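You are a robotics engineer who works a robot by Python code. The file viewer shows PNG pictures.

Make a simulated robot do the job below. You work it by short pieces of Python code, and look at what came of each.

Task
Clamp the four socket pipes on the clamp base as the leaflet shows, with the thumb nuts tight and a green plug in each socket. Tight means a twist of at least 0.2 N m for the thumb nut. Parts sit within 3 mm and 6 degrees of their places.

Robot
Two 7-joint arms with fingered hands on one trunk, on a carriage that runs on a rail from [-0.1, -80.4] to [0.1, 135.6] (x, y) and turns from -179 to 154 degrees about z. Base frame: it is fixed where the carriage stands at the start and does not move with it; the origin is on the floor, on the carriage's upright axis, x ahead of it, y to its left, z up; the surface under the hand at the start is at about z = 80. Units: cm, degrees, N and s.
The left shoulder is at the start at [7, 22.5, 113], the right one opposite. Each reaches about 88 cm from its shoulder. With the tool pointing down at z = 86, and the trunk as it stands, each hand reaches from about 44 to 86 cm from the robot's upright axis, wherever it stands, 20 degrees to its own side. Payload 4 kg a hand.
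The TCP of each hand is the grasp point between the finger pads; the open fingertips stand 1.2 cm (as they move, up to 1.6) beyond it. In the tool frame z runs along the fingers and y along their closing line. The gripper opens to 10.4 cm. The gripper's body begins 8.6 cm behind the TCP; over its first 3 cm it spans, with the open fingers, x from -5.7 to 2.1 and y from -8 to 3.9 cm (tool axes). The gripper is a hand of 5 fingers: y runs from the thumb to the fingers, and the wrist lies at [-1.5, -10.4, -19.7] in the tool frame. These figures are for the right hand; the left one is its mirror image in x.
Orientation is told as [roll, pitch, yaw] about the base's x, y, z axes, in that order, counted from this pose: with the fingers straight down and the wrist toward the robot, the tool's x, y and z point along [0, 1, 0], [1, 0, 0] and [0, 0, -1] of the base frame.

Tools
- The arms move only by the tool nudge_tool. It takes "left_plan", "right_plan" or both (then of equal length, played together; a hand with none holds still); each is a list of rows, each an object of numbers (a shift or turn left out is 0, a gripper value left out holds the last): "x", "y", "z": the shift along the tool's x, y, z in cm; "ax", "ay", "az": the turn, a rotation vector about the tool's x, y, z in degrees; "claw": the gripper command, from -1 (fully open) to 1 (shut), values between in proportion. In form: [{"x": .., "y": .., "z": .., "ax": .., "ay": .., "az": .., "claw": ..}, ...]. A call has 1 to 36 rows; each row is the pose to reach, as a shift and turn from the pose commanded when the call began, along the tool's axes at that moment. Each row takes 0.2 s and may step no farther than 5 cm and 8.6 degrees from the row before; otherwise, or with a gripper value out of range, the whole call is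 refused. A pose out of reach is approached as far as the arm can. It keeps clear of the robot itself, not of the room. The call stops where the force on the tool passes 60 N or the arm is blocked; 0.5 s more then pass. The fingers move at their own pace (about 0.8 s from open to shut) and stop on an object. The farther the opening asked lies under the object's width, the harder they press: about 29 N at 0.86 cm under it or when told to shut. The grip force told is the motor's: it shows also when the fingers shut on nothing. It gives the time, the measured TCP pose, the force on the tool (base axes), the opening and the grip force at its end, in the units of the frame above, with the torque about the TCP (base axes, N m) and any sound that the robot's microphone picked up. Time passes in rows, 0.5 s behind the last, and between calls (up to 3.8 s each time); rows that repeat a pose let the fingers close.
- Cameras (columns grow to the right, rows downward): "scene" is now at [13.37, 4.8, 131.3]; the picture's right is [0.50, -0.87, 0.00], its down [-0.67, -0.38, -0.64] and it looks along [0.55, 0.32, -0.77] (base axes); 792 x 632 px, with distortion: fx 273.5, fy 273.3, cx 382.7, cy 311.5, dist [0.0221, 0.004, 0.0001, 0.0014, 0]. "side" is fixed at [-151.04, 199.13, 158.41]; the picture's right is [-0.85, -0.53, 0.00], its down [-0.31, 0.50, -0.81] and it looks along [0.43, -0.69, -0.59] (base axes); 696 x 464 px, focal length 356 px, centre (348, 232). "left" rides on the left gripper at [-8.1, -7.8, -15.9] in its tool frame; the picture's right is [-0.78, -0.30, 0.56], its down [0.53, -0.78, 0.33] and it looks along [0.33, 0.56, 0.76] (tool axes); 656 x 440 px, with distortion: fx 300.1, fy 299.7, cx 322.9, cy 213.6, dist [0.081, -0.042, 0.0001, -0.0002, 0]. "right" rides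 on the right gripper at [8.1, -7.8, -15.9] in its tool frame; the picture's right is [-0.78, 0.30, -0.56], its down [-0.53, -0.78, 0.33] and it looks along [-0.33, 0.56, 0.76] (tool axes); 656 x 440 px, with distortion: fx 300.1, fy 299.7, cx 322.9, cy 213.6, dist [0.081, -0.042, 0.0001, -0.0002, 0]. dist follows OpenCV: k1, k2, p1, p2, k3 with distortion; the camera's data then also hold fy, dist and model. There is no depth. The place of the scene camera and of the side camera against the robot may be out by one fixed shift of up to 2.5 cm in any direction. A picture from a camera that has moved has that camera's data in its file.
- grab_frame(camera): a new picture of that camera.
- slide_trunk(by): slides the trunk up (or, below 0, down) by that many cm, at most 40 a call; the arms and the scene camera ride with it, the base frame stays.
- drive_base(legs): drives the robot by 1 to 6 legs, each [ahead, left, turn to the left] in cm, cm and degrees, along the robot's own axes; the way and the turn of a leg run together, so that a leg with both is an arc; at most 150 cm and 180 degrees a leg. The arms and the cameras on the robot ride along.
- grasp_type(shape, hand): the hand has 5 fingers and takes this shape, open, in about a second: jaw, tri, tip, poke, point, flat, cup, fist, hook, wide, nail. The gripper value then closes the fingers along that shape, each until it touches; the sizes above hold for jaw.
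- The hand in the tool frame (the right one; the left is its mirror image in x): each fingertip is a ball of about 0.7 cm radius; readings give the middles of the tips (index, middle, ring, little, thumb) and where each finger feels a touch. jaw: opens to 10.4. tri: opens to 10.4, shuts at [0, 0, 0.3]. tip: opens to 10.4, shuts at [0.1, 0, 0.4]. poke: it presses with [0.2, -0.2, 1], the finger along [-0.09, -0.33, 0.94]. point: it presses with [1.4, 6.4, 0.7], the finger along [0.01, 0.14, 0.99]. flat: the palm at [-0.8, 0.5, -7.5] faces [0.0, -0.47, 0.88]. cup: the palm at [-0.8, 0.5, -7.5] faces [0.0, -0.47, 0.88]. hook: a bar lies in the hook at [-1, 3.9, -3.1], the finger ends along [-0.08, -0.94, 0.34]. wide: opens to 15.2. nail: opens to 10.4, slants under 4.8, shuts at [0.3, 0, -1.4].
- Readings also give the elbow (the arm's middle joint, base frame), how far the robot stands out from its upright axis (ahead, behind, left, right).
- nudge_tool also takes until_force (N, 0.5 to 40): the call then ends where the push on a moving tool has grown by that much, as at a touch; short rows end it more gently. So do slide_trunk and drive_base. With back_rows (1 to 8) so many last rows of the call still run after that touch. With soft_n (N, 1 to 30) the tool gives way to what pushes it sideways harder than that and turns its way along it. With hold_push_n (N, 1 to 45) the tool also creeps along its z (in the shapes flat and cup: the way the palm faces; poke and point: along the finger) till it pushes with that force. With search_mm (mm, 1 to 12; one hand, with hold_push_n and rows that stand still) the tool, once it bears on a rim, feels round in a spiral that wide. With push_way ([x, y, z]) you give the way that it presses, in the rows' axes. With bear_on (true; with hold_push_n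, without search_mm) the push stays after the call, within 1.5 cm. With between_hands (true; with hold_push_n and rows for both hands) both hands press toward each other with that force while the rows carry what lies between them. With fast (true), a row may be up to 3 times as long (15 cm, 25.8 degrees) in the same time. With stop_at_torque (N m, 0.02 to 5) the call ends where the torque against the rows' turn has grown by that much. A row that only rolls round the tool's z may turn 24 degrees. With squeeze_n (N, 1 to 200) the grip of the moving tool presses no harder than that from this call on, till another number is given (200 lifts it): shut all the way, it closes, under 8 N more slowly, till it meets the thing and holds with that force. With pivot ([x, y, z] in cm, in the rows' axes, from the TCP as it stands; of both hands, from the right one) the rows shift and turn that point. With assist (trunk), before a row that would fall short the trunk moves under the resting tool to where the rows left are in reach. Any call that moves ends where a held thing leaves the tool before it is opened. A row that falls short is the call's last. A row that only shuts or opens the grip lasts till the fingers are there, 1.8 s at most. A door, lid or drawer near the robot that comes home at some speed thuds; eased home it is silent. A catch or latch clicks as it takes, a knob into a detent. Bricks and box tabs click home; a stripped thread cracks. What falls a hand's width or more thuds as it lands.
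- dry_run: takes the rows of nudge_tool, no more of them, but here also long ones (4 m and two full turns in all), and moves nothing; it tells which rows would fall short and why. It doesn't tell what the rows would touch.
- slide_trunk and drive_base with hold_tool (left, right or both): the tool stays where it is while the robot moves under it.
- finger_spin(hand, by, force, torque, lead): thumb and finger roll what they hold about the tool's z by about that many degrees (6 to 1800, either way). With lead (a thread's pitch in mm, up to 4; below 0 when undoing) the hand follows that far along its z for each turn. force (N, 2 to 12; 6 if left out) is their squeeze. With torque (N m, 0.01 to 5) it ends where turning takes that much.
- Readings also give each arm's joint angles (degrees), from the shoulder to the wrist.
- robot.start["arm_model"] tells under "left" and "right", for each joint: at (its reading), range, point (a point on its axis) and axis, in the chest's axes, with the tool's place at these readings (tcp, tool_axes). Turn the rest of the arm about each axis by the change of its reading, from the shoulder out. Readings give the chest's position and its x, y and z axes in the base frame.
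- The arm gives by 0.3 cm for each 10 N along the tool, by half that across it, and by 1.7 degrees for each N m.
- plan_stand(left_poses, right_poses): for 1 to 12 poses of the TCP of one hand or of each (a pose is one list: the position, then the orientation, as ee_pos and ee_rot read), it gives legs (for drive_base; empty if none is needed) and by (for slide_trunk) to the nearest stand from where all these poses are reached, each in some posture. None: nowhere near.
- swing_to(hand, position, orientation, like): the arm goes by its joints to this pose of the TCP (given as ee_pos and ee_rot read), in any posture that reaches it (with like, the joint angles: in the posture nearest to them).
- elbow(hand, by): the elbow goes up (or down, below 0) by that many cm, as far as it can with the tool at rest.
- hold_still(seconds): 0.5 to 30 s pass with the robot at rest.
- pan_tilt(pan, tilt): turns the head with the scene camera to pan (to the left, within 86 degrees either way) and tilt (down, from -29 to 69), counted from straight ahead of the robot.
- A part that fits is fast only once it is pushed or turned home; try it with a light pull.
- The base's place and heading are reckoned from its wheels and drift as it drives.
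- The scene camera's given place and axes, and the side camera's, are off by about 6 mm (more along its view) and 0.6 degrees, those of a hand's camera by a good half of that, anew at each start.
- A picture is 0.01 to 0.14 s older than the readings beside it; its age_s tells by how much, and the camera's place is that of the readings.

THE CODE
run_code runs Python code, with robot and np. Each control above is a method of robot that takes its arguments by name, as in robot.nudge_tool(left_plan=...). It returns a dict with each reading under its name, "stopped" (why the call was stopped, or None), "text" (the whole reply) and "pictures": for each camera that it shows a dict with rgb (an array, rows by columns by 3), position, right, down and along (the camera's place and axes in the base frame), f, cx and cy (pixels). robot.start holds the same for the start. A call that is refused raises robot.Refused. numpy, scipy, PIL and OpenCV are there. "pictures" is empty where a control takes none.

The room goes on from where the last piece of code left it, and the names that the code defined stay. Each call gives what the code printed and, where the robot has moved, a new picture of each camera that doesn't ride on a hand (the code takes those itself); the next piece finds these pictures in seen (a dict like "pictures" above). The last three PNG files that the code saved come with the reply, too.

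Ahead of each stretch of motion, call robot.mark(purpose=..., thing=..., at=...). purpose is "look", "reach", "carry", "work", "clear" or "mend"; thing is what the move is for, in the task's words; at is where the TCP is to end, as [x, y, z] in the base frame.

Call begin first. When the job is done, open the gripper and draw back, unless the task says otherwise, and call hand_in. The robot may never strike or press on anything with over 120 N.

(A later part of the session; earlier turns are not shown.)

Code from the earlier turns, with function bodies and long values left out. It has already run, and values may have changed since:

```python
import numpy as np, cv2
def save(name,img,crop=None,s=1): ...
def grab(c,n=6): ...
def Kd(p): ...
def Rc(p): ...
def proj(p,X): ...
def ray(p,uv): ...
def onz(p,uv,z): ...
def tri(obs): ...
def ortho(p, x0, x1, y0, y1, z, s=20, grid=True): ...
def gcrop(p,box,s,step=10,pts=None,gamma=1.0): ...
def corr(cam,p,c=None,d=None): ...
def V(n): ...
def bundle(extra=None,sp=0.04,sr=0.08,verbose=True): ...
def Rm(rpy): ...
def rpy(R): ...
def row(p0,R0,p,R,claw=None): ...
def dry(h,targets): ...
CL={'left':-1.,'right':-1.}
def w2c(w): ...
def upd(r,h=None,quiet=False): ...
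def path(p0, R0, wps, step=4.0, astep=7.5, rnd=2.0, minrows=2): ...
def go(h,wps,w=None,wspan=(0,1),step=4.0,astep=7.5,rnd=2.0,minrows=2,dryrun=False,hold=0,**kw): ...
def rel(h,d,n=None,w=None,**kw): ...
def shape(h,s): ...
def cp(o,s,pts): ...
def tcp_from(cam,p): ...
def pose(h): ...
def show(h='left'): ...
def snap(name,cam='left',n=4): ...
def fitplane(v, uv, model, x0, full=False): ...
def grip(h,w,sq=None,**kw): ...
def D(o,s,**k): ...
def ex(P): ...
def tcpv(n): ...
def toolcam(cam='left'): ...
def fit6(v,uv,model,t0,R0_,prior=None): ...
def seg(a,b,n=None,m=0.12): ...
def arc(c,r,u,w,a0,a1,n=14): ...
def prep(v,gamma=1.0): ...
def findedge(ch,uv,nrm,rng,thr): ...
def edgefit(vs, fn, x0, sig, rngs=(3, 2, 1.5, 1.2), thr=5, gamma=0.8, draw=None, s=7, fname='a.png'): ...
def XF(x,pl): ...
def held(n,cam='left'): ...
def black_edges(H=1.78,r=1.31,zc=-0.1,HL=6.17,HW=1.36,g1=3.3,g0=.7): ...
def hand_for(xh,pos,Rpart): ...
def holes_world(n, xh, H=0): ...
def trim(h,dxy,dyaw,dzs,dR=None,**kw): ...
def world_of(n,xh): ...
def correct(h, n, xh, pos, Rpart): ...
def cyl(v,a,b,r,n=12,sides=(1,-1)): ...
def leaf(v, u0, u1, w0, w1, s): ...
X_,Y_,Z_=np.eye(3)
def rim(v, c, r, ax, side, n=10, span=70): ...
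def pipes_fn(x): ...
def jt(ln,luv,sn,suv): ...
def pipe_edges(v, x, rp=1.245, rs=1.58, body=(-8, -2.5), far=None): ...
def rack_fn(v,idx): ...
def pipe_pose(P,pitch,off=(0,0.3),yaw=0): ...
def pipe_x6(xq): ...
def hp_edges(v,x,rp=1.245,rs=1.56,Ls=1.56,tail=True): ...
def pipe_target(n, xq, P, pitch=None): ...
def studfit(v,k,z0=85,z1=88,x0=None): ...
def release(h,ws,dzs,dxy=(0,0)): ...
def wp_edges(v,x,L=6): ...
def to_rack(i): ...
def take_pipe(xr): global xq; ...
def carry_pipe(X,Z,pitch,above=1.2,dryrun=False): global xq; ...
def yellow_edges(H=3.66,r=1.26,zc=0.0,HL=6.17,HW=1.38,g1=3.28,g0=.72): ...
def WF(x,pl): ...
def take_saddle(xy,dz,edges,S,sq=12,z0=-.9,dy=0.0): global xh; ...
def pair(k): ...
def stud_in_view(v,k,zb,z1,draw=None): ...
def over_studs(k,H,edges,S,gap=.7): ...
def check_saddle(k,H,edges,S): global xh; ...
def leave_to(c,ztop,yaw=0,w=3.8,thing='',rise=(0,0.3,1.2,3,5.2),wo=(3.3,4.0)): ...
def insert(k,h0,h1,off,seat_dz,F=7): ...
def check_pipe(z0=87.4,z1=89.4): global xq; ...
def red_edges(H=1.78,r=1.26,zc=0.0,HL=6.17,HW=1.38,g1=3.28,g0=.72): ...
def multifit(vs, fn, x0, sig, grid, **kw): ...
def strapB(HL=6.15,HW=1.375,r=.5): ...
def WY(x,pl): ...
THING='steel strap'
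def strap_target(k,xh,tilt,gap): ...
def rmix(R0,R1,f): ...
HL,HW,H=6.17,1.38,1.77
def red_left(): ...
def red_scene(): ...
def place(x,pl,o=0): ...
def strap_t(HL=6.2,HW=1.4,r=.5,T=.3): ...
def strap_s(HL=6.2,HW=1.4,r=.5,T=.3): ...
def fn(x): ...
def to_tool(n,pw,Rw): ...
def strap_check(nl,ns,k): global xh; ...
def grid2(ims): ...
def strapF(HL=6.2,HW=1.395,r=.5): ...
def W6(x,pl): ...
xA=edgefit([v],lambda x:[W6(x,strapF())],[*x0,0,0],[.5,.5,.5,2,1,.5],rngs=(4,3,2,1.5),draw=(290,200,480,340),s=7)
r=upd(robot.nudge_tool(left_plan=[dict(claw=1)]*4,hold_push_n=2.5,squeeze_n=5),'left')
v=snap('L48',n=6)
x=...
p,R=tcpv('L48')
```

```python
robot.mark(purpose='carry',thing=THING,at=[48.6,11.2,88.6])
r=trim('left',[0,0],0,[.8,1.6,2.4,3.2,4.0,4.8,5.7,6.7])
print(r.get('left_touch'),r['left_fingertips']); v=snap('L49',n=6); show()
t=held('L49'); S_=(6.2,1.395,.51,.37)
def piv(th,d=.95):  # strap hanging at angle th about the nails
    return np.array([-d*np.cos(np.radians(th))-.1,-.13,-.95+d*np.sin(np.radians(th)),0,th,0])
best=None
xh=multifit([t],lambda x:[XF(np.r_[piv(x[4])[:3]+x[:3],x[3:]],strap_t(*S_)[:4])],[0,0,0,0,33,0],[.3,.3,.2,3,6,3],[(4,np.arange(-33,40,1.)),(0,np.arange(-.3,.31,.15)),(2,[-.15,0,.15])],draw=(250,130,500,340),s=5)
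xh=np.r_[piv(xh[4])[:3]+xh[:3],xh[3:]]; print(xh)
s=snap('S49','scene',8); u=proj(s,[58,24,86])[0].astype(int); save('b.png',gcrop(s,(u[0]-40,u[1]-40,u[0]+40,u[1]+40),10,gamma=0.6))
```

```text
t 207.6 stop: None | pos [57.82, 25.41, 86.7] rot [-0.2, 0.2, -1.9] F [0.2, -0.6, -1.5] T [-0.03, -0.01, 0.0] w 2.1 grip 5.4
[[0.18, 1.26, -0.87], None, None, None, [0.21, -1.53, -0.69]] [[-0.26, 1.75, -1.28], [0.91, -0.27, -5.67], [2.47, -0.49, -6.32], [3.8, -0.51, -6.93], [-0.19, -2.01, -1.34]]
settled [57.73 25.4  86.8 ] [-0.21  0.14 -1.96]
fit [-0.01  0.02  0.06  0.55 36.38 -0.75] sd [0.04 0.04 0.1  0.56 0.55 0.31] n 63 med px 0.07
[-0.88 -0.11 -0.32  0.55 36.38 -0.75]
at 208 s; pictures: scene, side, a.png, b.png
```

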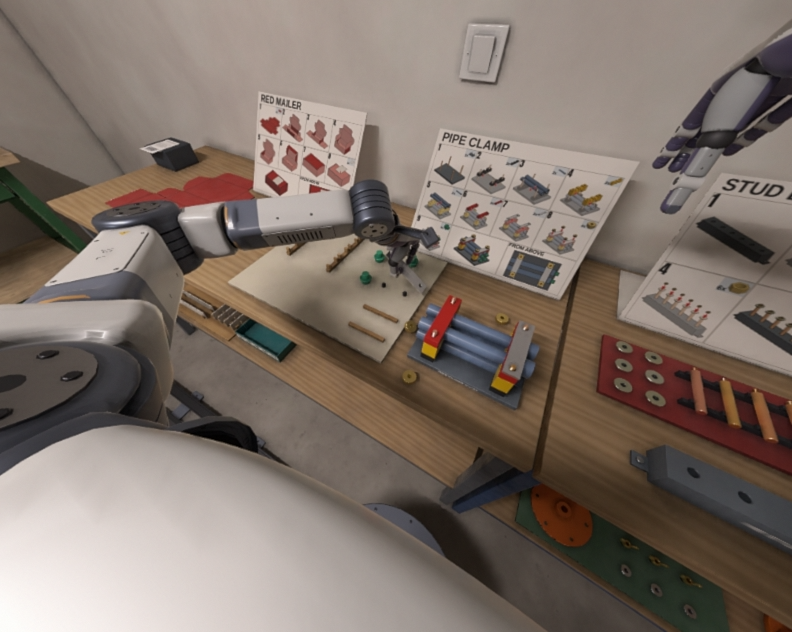

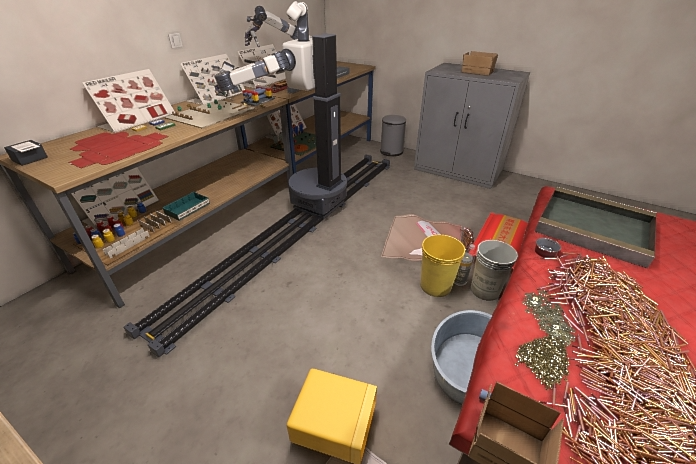

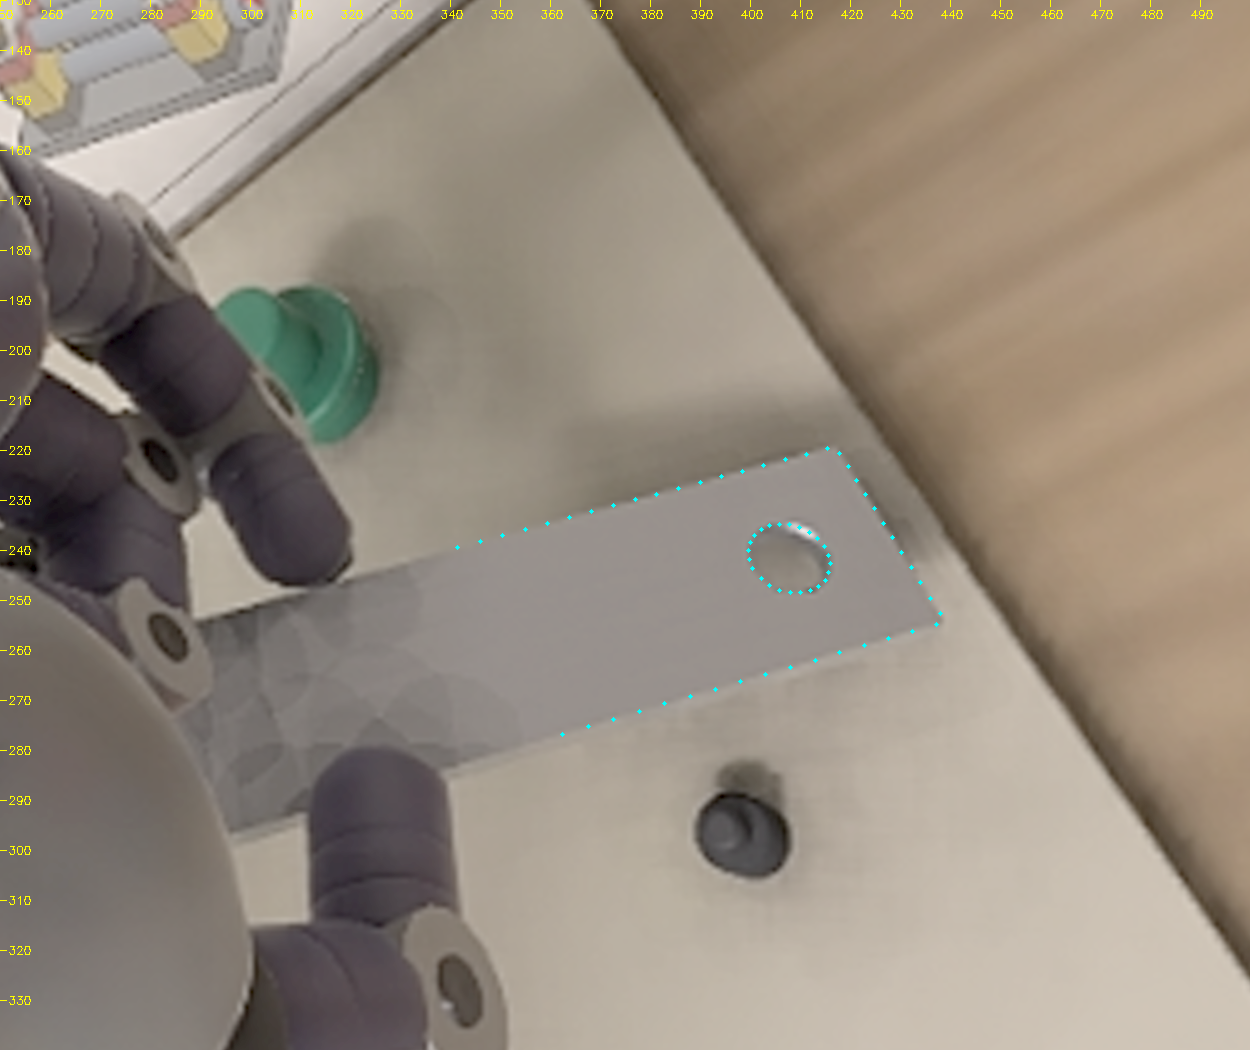

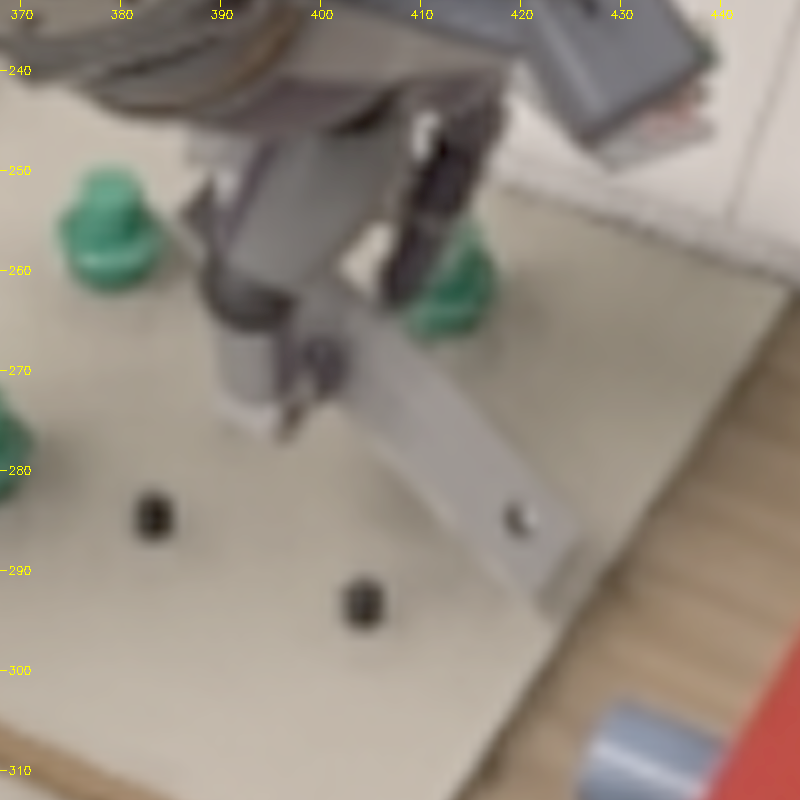

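```python
pt,Rt=strap_target('L',xh,4,1.0); print(pt,rpy(Rt))
p,R=pose('left')
W=[(p+[0,0,4.8],rmix(R,Rt,.17)),(np.array([54.5,20,95.0]),rmix(R,Rt,.6)),(np.array([pt[0]+.5,pt[1]+1.2,94.0]),Rt),(pt,Rt)]
pts=go('left',W,step=2.4,astep=6,rnd=2,dryrun=True)
for q,Rq,u in pts:
    e=[q+Rq@XF(xh,[np.array([[s,0,0.3]])])[0][0] for s in(-6.2,6.2)]; print(np.round(q,1),np.round(e[0],1),np.round(e[1],1))
```

```text
[48.32 11.15 90.74] [-32.38  -0.71 -90.46]
19 rows every row is in reach
left fingertips at the last pose, as now bent (base frame): [[48.9, 9.4, 91.9], [52.2, 11.5, 95.0], [54.0, 11.6, 94.7], [55.3, 11.7, 94.5], [49.0, 13.2, 91.9]]
[57.7 25.4 87.4] [57.2 19.7 83.9] [57.9 29.7 91.1]
[57.7 25.4 88.8] [56.8 19.7 85.4] [58.3 29.8 92.4]
[57.7 25.3 90.4] [56.1 19.6 87.2] [58.7 29.7 93.9]
[57.4 24.9 91.6] [55.2 19.3 88.6] [59.  29.3 94.9]
[57.  24.2 92.3] [54.2 18.8 89.6] [59.1 28.5 95.4]
[56.6 23.5 92.8] [53.1 18.2 90.3] [59.2 27.6 95.8]
[56.1 22.7 93.3] [52.1 17.7 91.1] [59.1 26.6 96.1]
[55.6 21.9 93.8] [51.1 17.3 91.8] [59.1 25.6 96.4]
[55.1 21.1 94.3] [50.2 16.9 92.6] [59.  24.5 96.7]
[54.6 20.2 94.7] [49.2 16.4 93.2] [58.9 23.3 96.8]
[53.9 19.1 94.8] [48.1 15.9 93.6] [58.5 21.9 96.8]
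[53.  18.  94.7] [46.9 15.3 93.7] [57.9 20.3 96.5]
[52.1 16.8 94.6] [45.8 14.6 93.8] [57.3 18.7 96.1]
[51.2 15.5 94.4] [44.7 14.  93.9] [56.6 17.  95.8]
[50.3 14.3 94.2] [43.6 13.4 93.9] [55.8 15.3 95.4]
[49.4 13.1 93.9] [42.7 12.9 93.8] [55.1 13.6 94.8]
[48.8 12.1 92.8] [42.1 12.2 92.8] [54.4 12.2 93.7]
[48.5 11.4 91.4] [41.7 11.6 91.5] [54.1 11.6 92.3]
[48.3 11.1 90.7] [41.6 11.3 90.8] [54.  11.3 91.6]
at 208 s; pictures: scene, side
```

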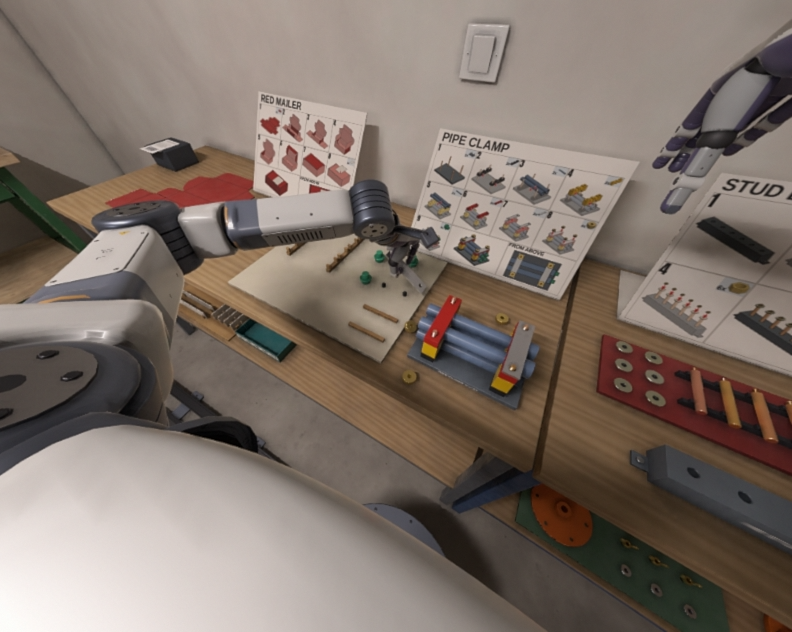

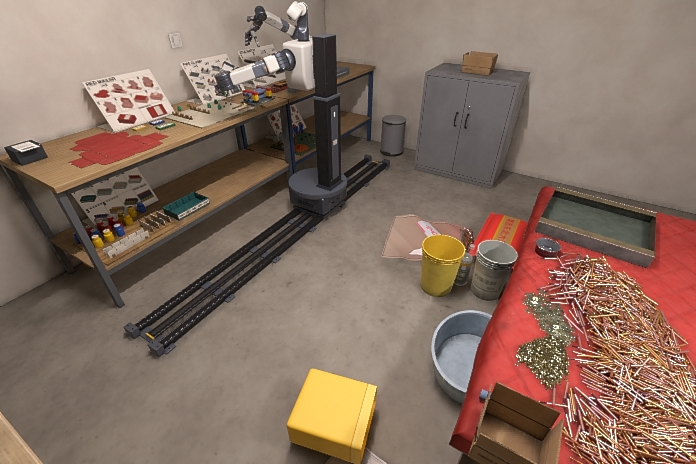

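```python
W[-1]=(pt+[0,0,1.2],Rt); W.append((pt,Rt))
r=go('left',W,step=2.4,astep=6,rnd=2,hold=1); print(r.get('left_touch'))
def red_scene(): return [seg((-HL,-HW,H),(-HL,HW,H),12),seg((-HL,HW,0),(-HL,HW,H),8),seg((-HL,-HW,0),(-HL,-HW,H),8),seg((-HL,HW,H),(-4,HW,H),8)]
def strap_s(HL=6.2,HW=1.4,r=.5,T=.3):
    return [seg((-HL,-HW,T),(-HL,HW,T),14),seg((-HL,HW,T),(0,HW,T),16),seg((-HL,-HW,0),(0,-HW,0),16),arc((-4.8,0,0),r,(1,0,0),(0,1,0),120,240,6),arc((-4.8,0,T),r,(1,0,0),(0,1,0),-60,60,6),seg((3,-HW,0),(5.5,-HW,0),8)]
def strap_t(HL=6.2,HW=1.4,r=.5,T=.3):
    return [seg((-HL,-HW,0),(-HL,HW,0),12),seg((-HL,HW,0),(0,HW,0),18),seg((-HL,-HW,0),(-.3,-HW,0),16),arc((-4.8,0,0),r,(1,0,0),(0,1,0),0,340,24),seg((1.6,HW,0),(2.5,HW,0),5),seg((-2.2,-HW,T),(-.3,-HW,T),8),seg((1.7,-HW,T),(2.4,-HW,T),5)]
hh,xl=strap_check('L50','S50','L'); print(pair('L'))
```

```text
t 211.7 stop: None | pos [48.4, 11.1, 90.76] rot [-32.6, -0.5, -90.3] F [-0.7, 0.0, 0.1] T [-0.01, 0.01, 0.01] w 2.13 grip 5.2
[[0.23, 1.3, -0.79], None, None, None, [0.17, -1.49, -0.66]]
fit [47.66 11.28 88.8   0.22] sd [0.02 0.02 0.03 0.21] n 40 med px 0.15
fit [47.74 11.28 88.8   0.12] sd [0.03 0.02 0.02 0.1 ] n 36 med px 0.13
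fit [47.71 11.17 91.45 -1.2   0.3   0.09] sd [0.01 0.01 0.02 0.34 0.26 0.12] n 150 med px 0.10
xh [-0.83 -0.05 -0.12 -0.58 36.69 -0.28]
[[42.92 11.17 91.11]
 [52.5  11.18 91.79]
 [42.95 11.16 90.76]
 [52.53 11.17 91.44]] saddle [47.66 11.28 88.8   0.22]
(array([47.78, 11.27]), np.float64(0.11924182475030429))
at 212 s; pictures: scene, side, a.png, b.png
```

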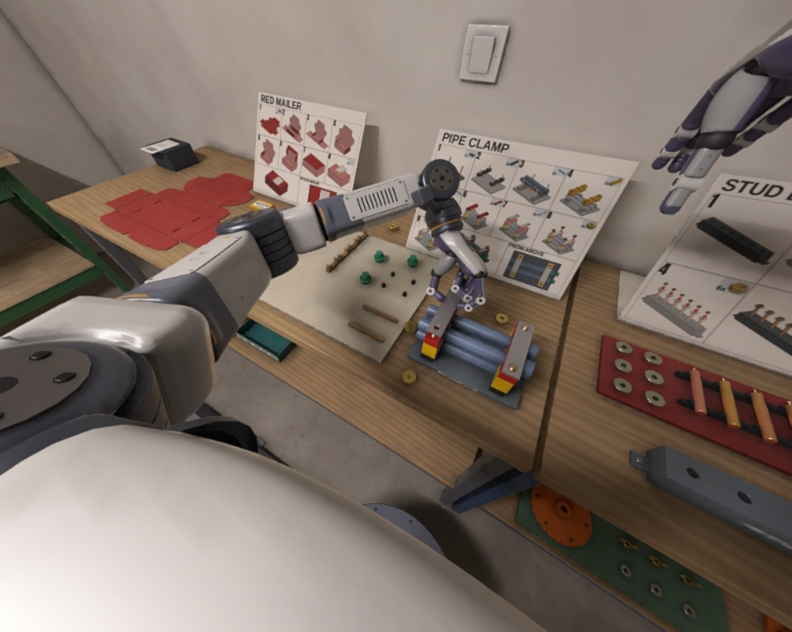

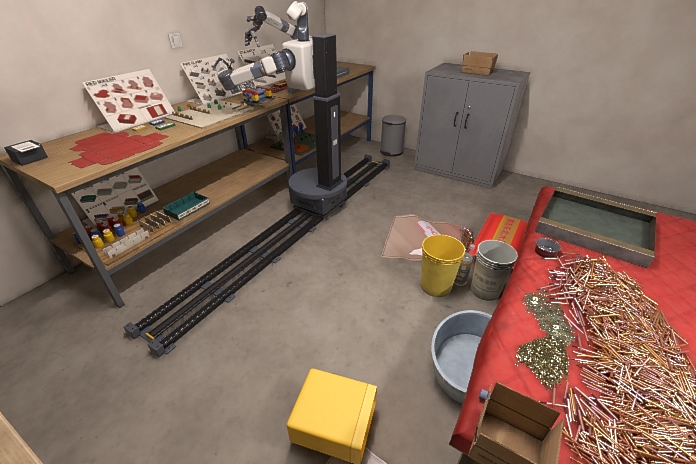

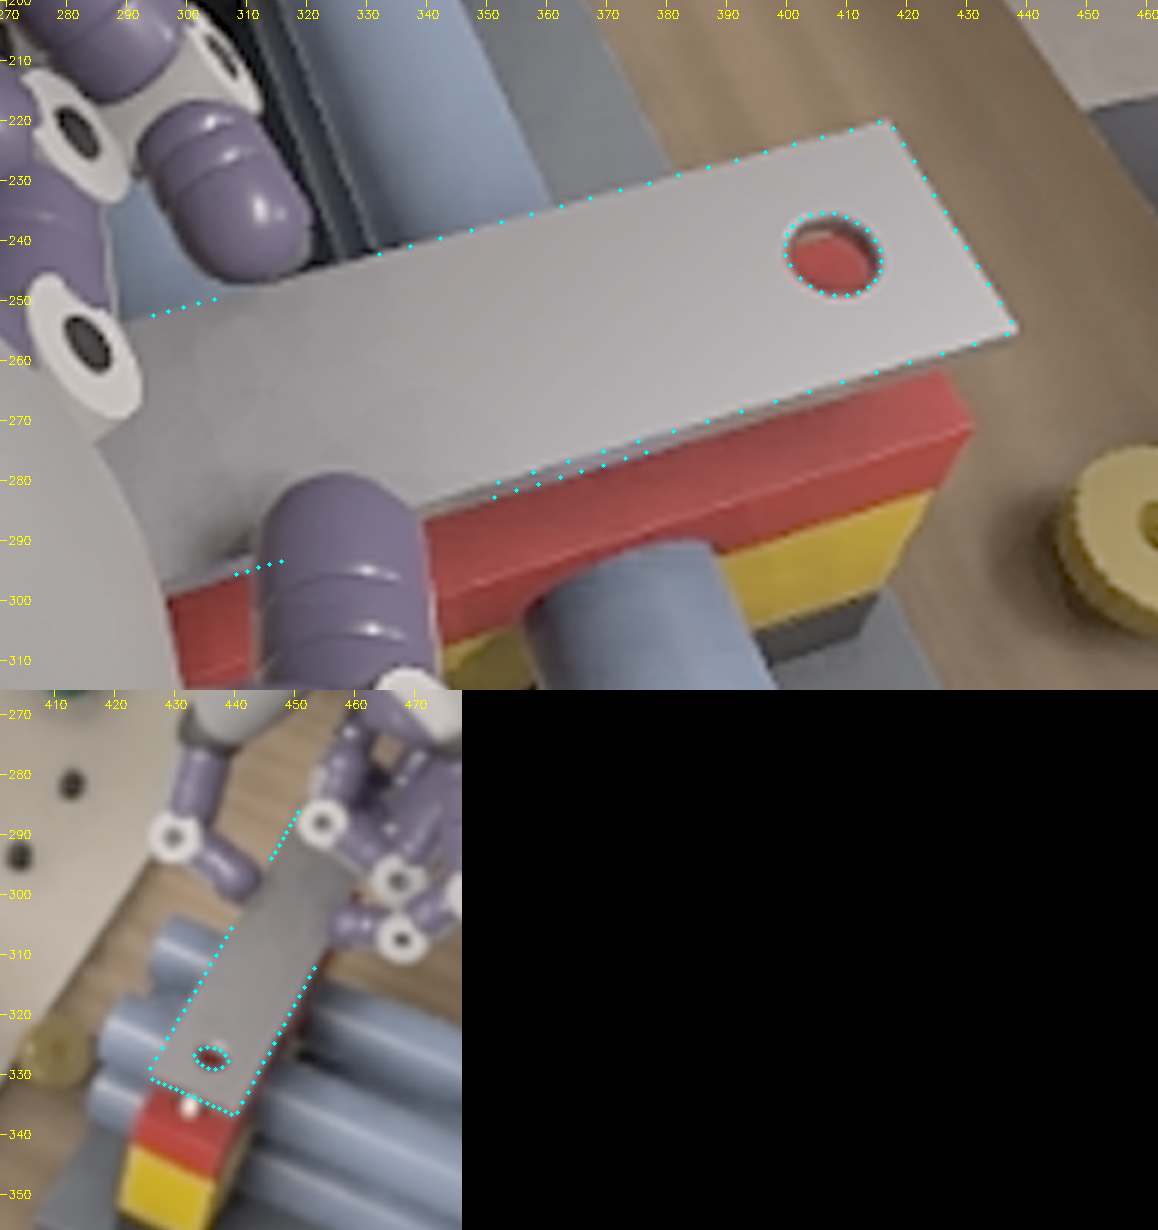

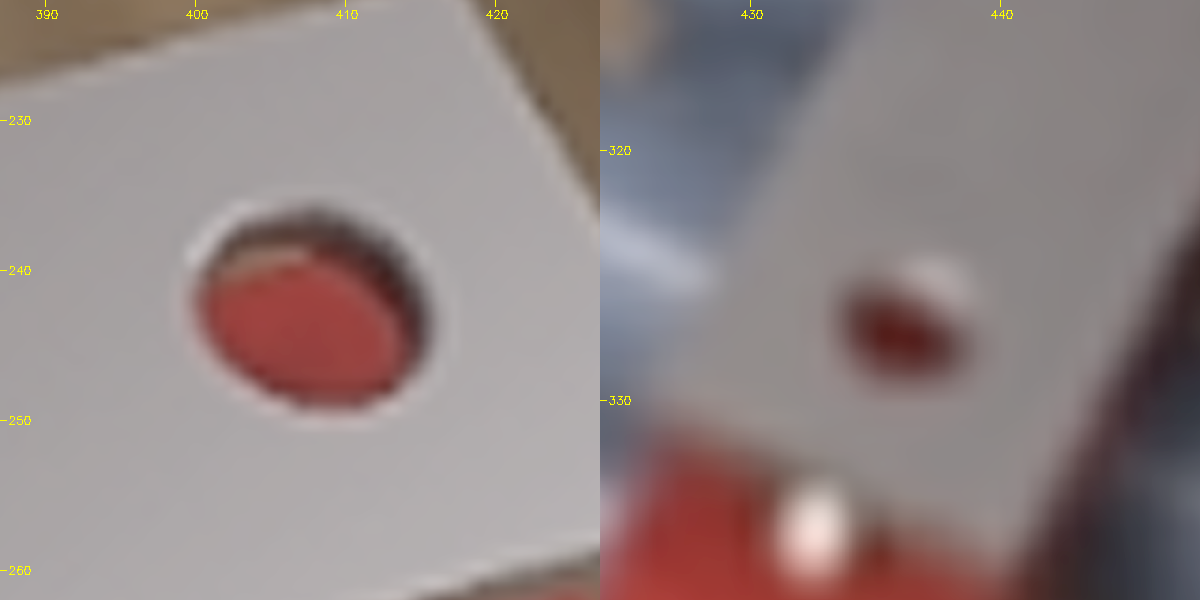

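```python
r=trim('left',[-.04,.10],0.05,[-.15,-.55,-.9,-1.2,-1.55,-1.9],until_force=4); print(r.get('left_touch'))
hh,xl=strap_check('L51','S51','L')
```

```text
t 213.4 stop: None | pos [48.37, 11.14, 88.81] rot [-32.6, -0.6, -90.7] F [1.4, 0.1, -1.3] T [-0.04, 0.02, -0.02] w 2.13 grip 4.6
[[0.19, 1.29, -0.79], None, None, None, [0.24, -1.51, -0.66]]
fit [47.7  11.17 88.8  -1.43] sd [0.02 0.02 0.03 0.23] n 25 med px 0.05
fit [47.74 11.29 88.8   0.13] sd [0.02 0.02 0.02 0.1 ] n 36 med px 0.08
fit [47.63 11.26 89.13 -1.67 -1.87  0.08] sd [0.02 0.01 0.02 0.41 0.35 0.16] n 139 med px 0.19
xh [-0.74  0.08  0.12 -2.16 34.82  0.34]
[[42.83 11.3  88.92]
 [52.42 11.23 89.33]
 [42.85 11.28 88.57]
 [52.44 11.21 88.98]] saddle [47.7  11.17 88.8  -1.43]
at 213 s; pictures: scene, side, a.png, b.png
```

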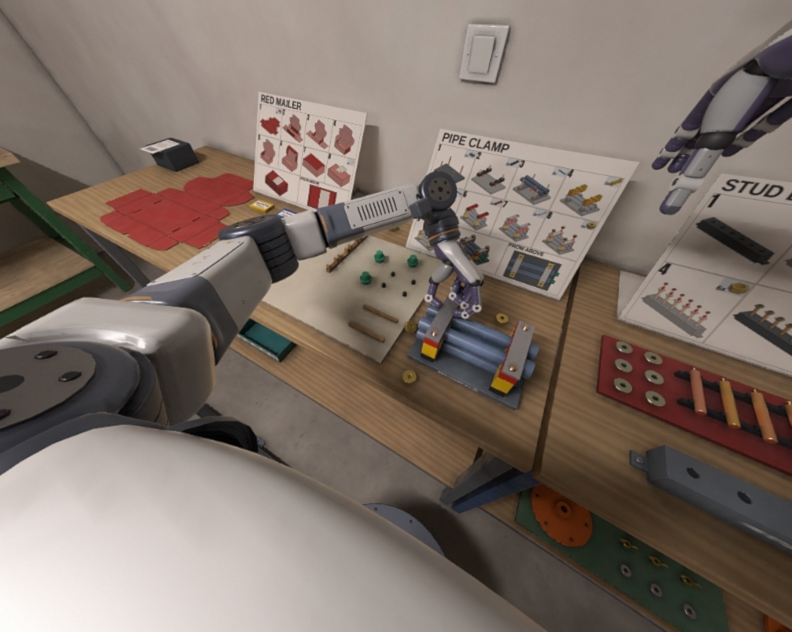

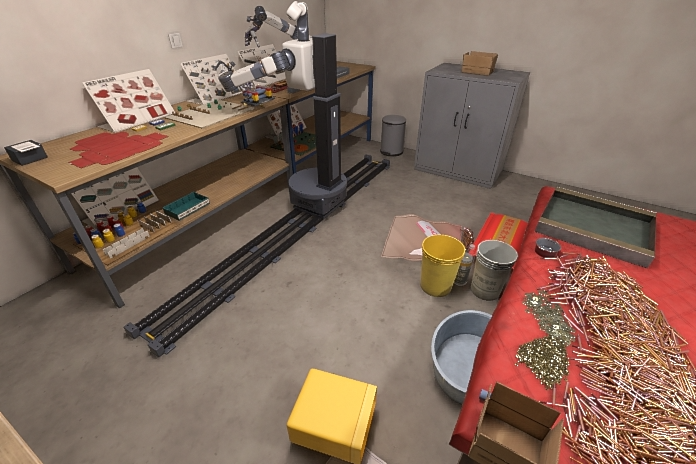

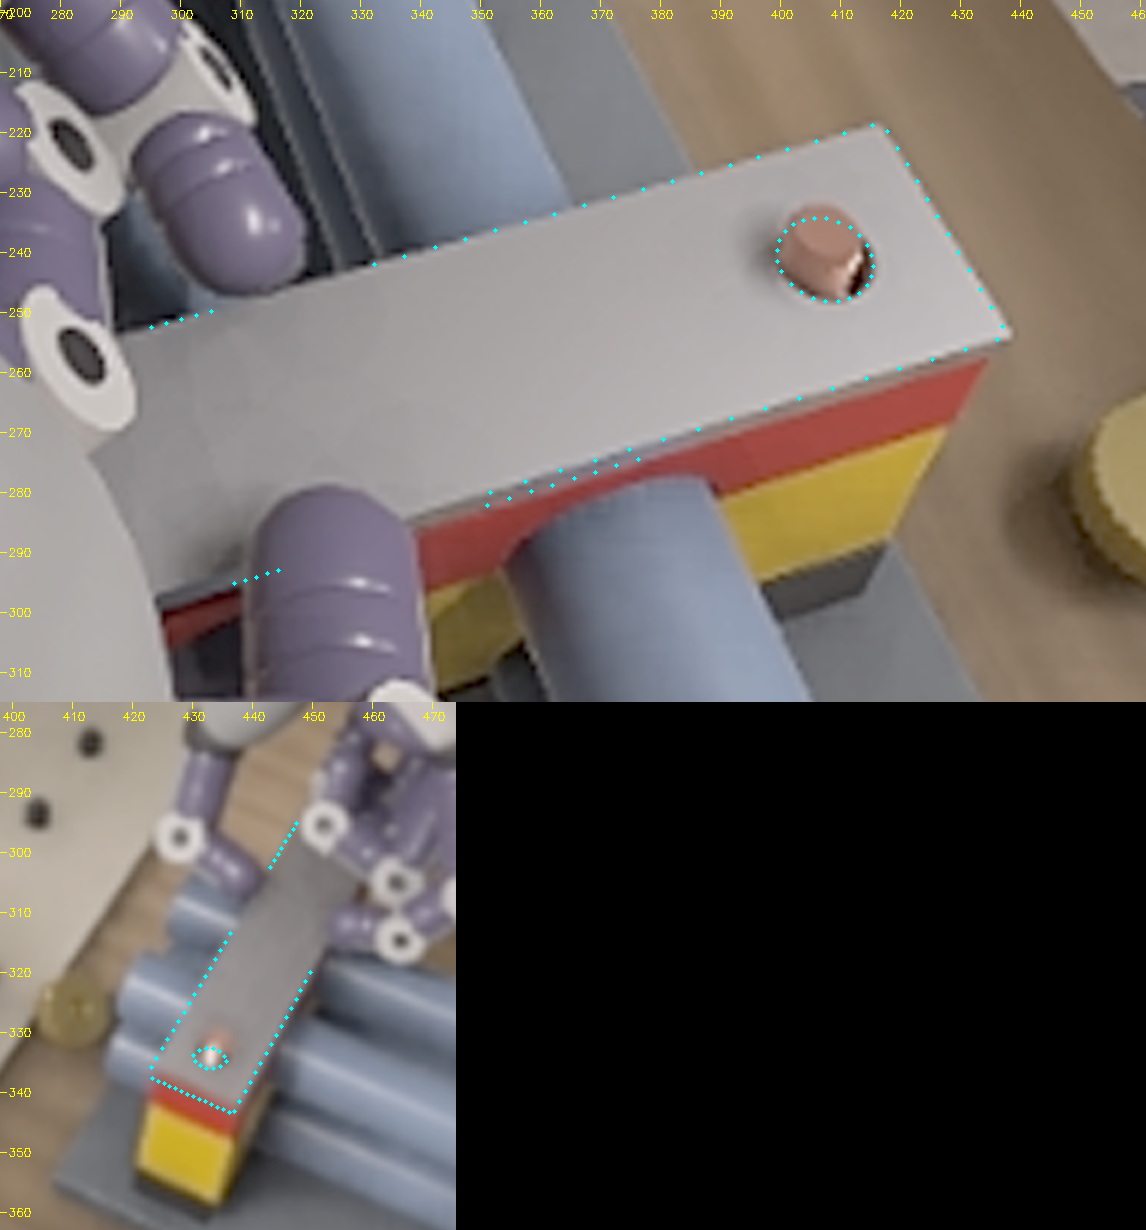

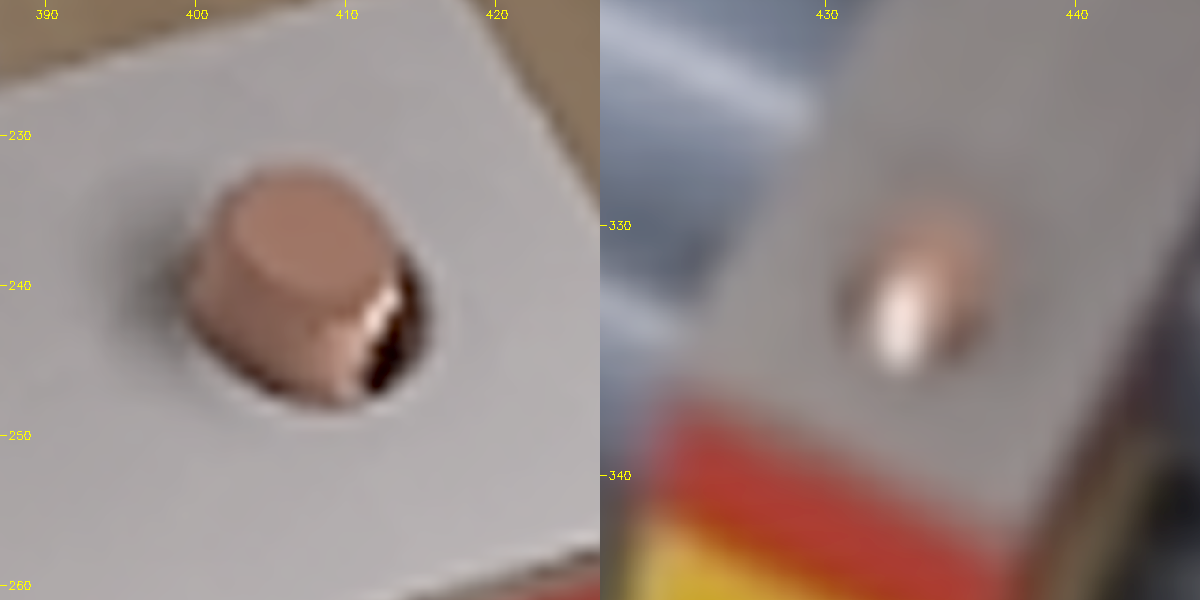

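```python
robot.mark(purpose='clear',thing=THING,at=[49,11,93.5])
p,R=pose('left'); Rt=Rm([0,0,-75])
rows=[row(p,R,p,R,w2c(3.3)),row(p,R,p,R,w2c(3.9)),row(p,R,p+[0,0,.7],R,w2c(3.9)),row(p,R,p+[.1,0,2.2],rmix(R,Rt,.1)),row(p,R,p+[.6,-.3,3.8],rmix(R,Rt,.28)),row(p,R,p+[1.6,-1.0,5.0],rmix(R,Rt,.48))]
r=upd(robot.nudge_tool(left_plan=rows),'left'); CL['left']=w2c(3.9)
shape('left','tip')
v=snap('L52',n=6); s=snap('S52','scene',8); show()
save('a.png',v['rgb'])
u=proj(s,[47.7,5,87])[0].astype(int); save('b.png',gcrop(s,(u[0]-80,u[1]-65,u[0]+80,u[1]+65),8,gamma=0.7))
```

```text
t 215.9 stop: None | pos [50.09, 10.17, 93.84] rot [-16.7, 0.5, -83.3] F [0.5, -1.2, 0.0] T [0.01, 0.02, 0.0] w 4.02 grip 0.0
t 216.8 stop: None | pos [50.08, 10.16, 93.8] rot [-16.8, 0.5, -83.2] F [1.0, 0.9, 0.9] T [-0.04, 0.0, 0.01] w 9.09 grip 0.1
[[0.04, 5.81, 0.14], [0.86, -0.38, -4.72], [2.53, -0.73, -5.41], [3.52, -0.9, -6.19], [-0.22, -5.78, 0.2]]
settled [49.97 10.22 93.81] [-16.86   0.53 -83.3 ]
at 217 s; pictures: scene, side, a.png, b.png
```

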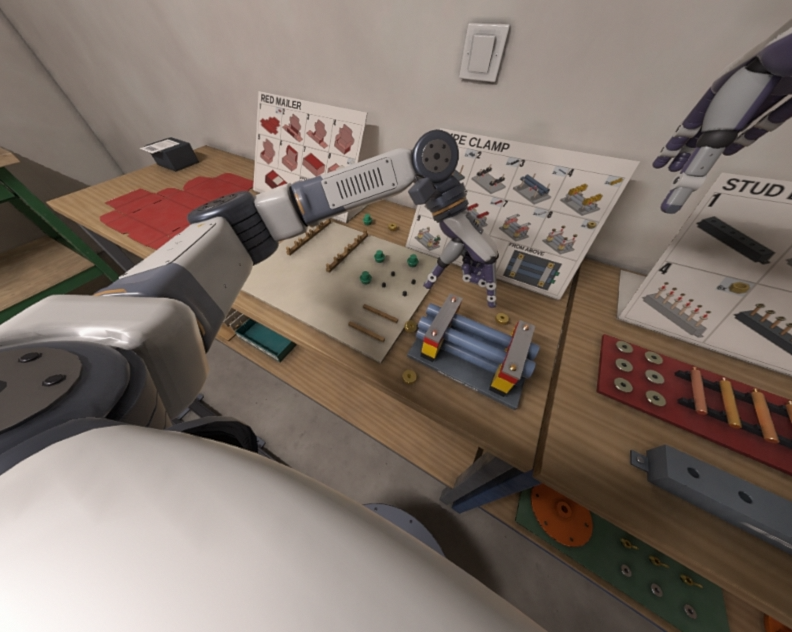

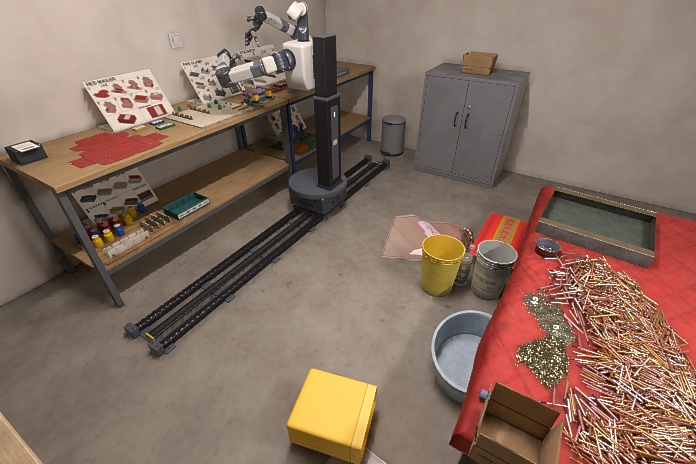

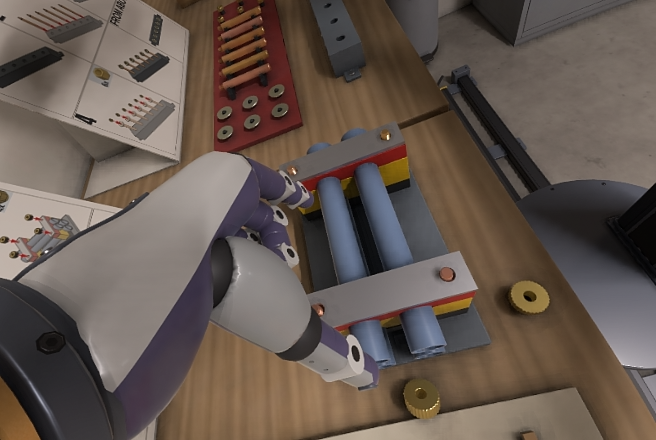

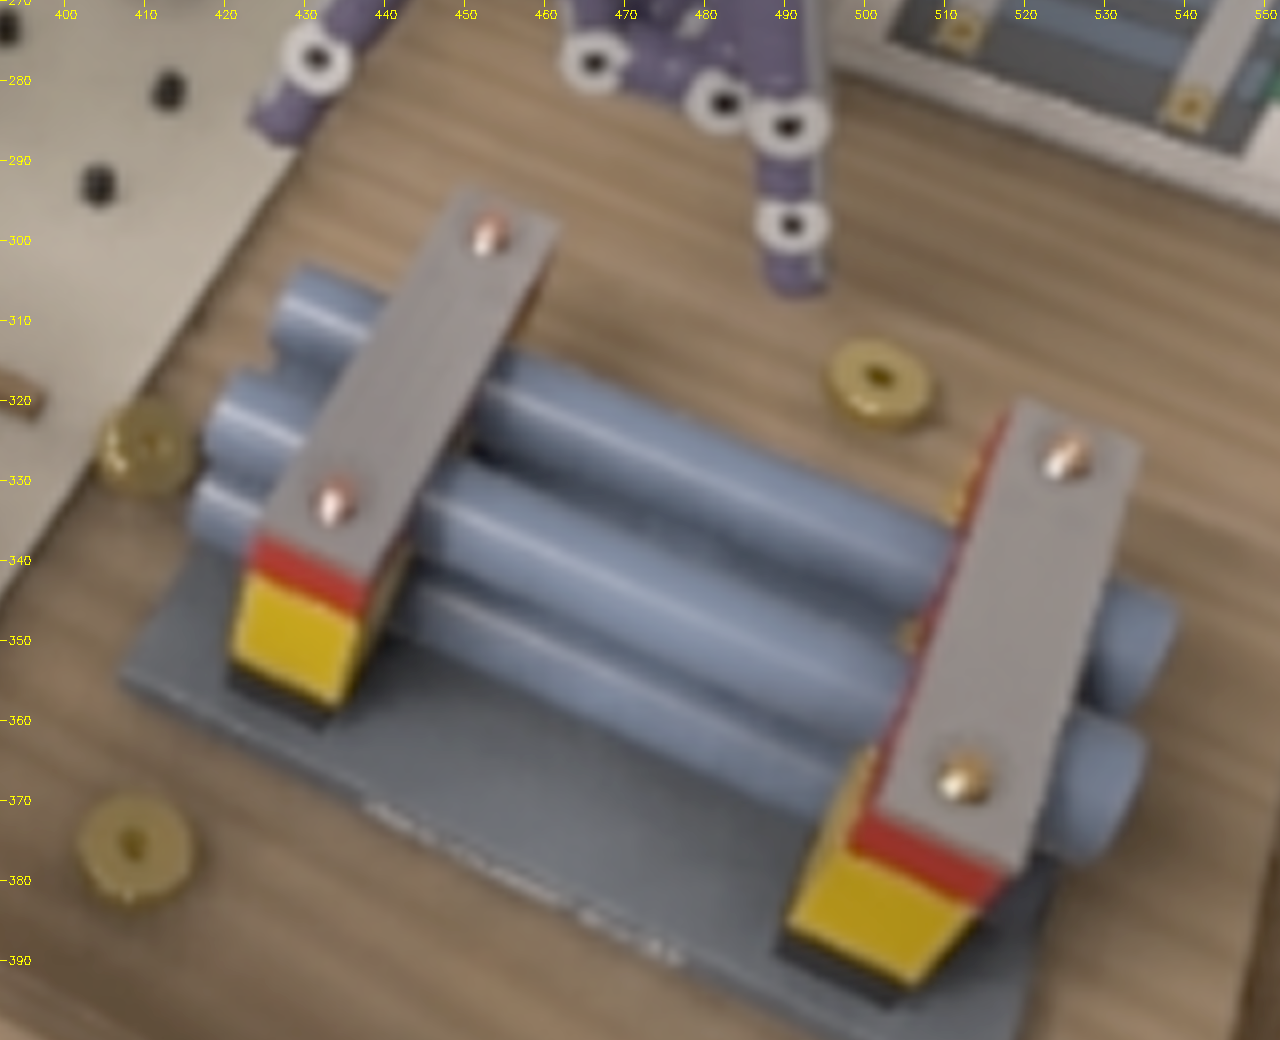

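```python
def axis(a,b):
    d=np.array([np.tan(np.radians(a)),np.tan(np.radians(b)),1.]); return d/np.linalg.norm(d)
def nut_edges(v,c,ax,R=1.35,H=1.2,rh=.4,ch=.08,parts=(0,1,2,3)):
    c=np.array(c,float); ax=np.array(ax,float)
    u=np.cross(ax,[.3,.9,.1]); u/=np.linalg.norm(u); w=np.cross(ax,u)
    E=[[arc(c,rh,u,w,0,340,18)],[rim(v,c-ax*ch*.5,R-ch*.3,ax,-1,16,75)],[rim(v,c-ax*(H-ch*.5),R-ch*.3,ax,1,16,70)],cyl(v,c-ax*.15,c-ax*(H-.15),R,4)]
    return [q for i in parts for q in E[i]]
vs=[V(n) for n in ['L35','L39','L40','L36']]
xB=edgefit(vs,lambda x:[nut_edges(v,x[:3]+np.r_[x[6+2*i:8+2*i],0],Z_,*x[3:6]) for i,v in enumerate(vs)],[60.06,1.0,81.7,1.35,1.2,.4]+[0]*8,[.3,.3,.3,.1,.2,.05]+[.07]*8,rngs=(4,3,2,1.5),draw=True,s=5)
vs=[V('L52'),V('S52')]
xN=edgefit(vs,lambda x:[nut_edges(vs[0],x[:3],Z_,*xB[3:6]),nut_edges(vs[1],x[:3],Z_,*xB[3:6],parts=(1,2))],[36.5,12.6,xB[2]],[.3,.3,.1],rngs=(4,3,2,1.5),draw=True,s=8,fname='b.png')
vs=[V('L52'),V('L45')]
xM=edgefit(vs,lambda x:[nut_edges(v,x[:3],axis(x[3],x[4]),*xB[3:6]) for v in vs],[47.4,17.6,82.1,0,-14],[.3,.3,.3,8,8],rngs=(6,4,3,2,1.5),draw=True,s=7,fname='c.png')
```

```text
fit [60.16  0.95 81.58  1.35  0.96  0.43  0.02  0.07 -0.01  0.04  0.01 -0.05
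 -0.01 -0.07] sd [0.1  0.13 0.18 0.01 0.02 0.01 0.04 0.1  0.04 0.1  0.04 0.1  0.04 0.1 ] n 223 med px 0.12
fit [36.52 12.69 81.72] sd [0.02 0.01 0.06] n 82 med px 0.26
fit [ 47.36  17.59  82.34  -9.92 -38.59] sd [0.01 0.01 0.07 0.75 0.93] n 104 med px 0.41
at 217 s; pictures: a.png, b.png, c.png
```

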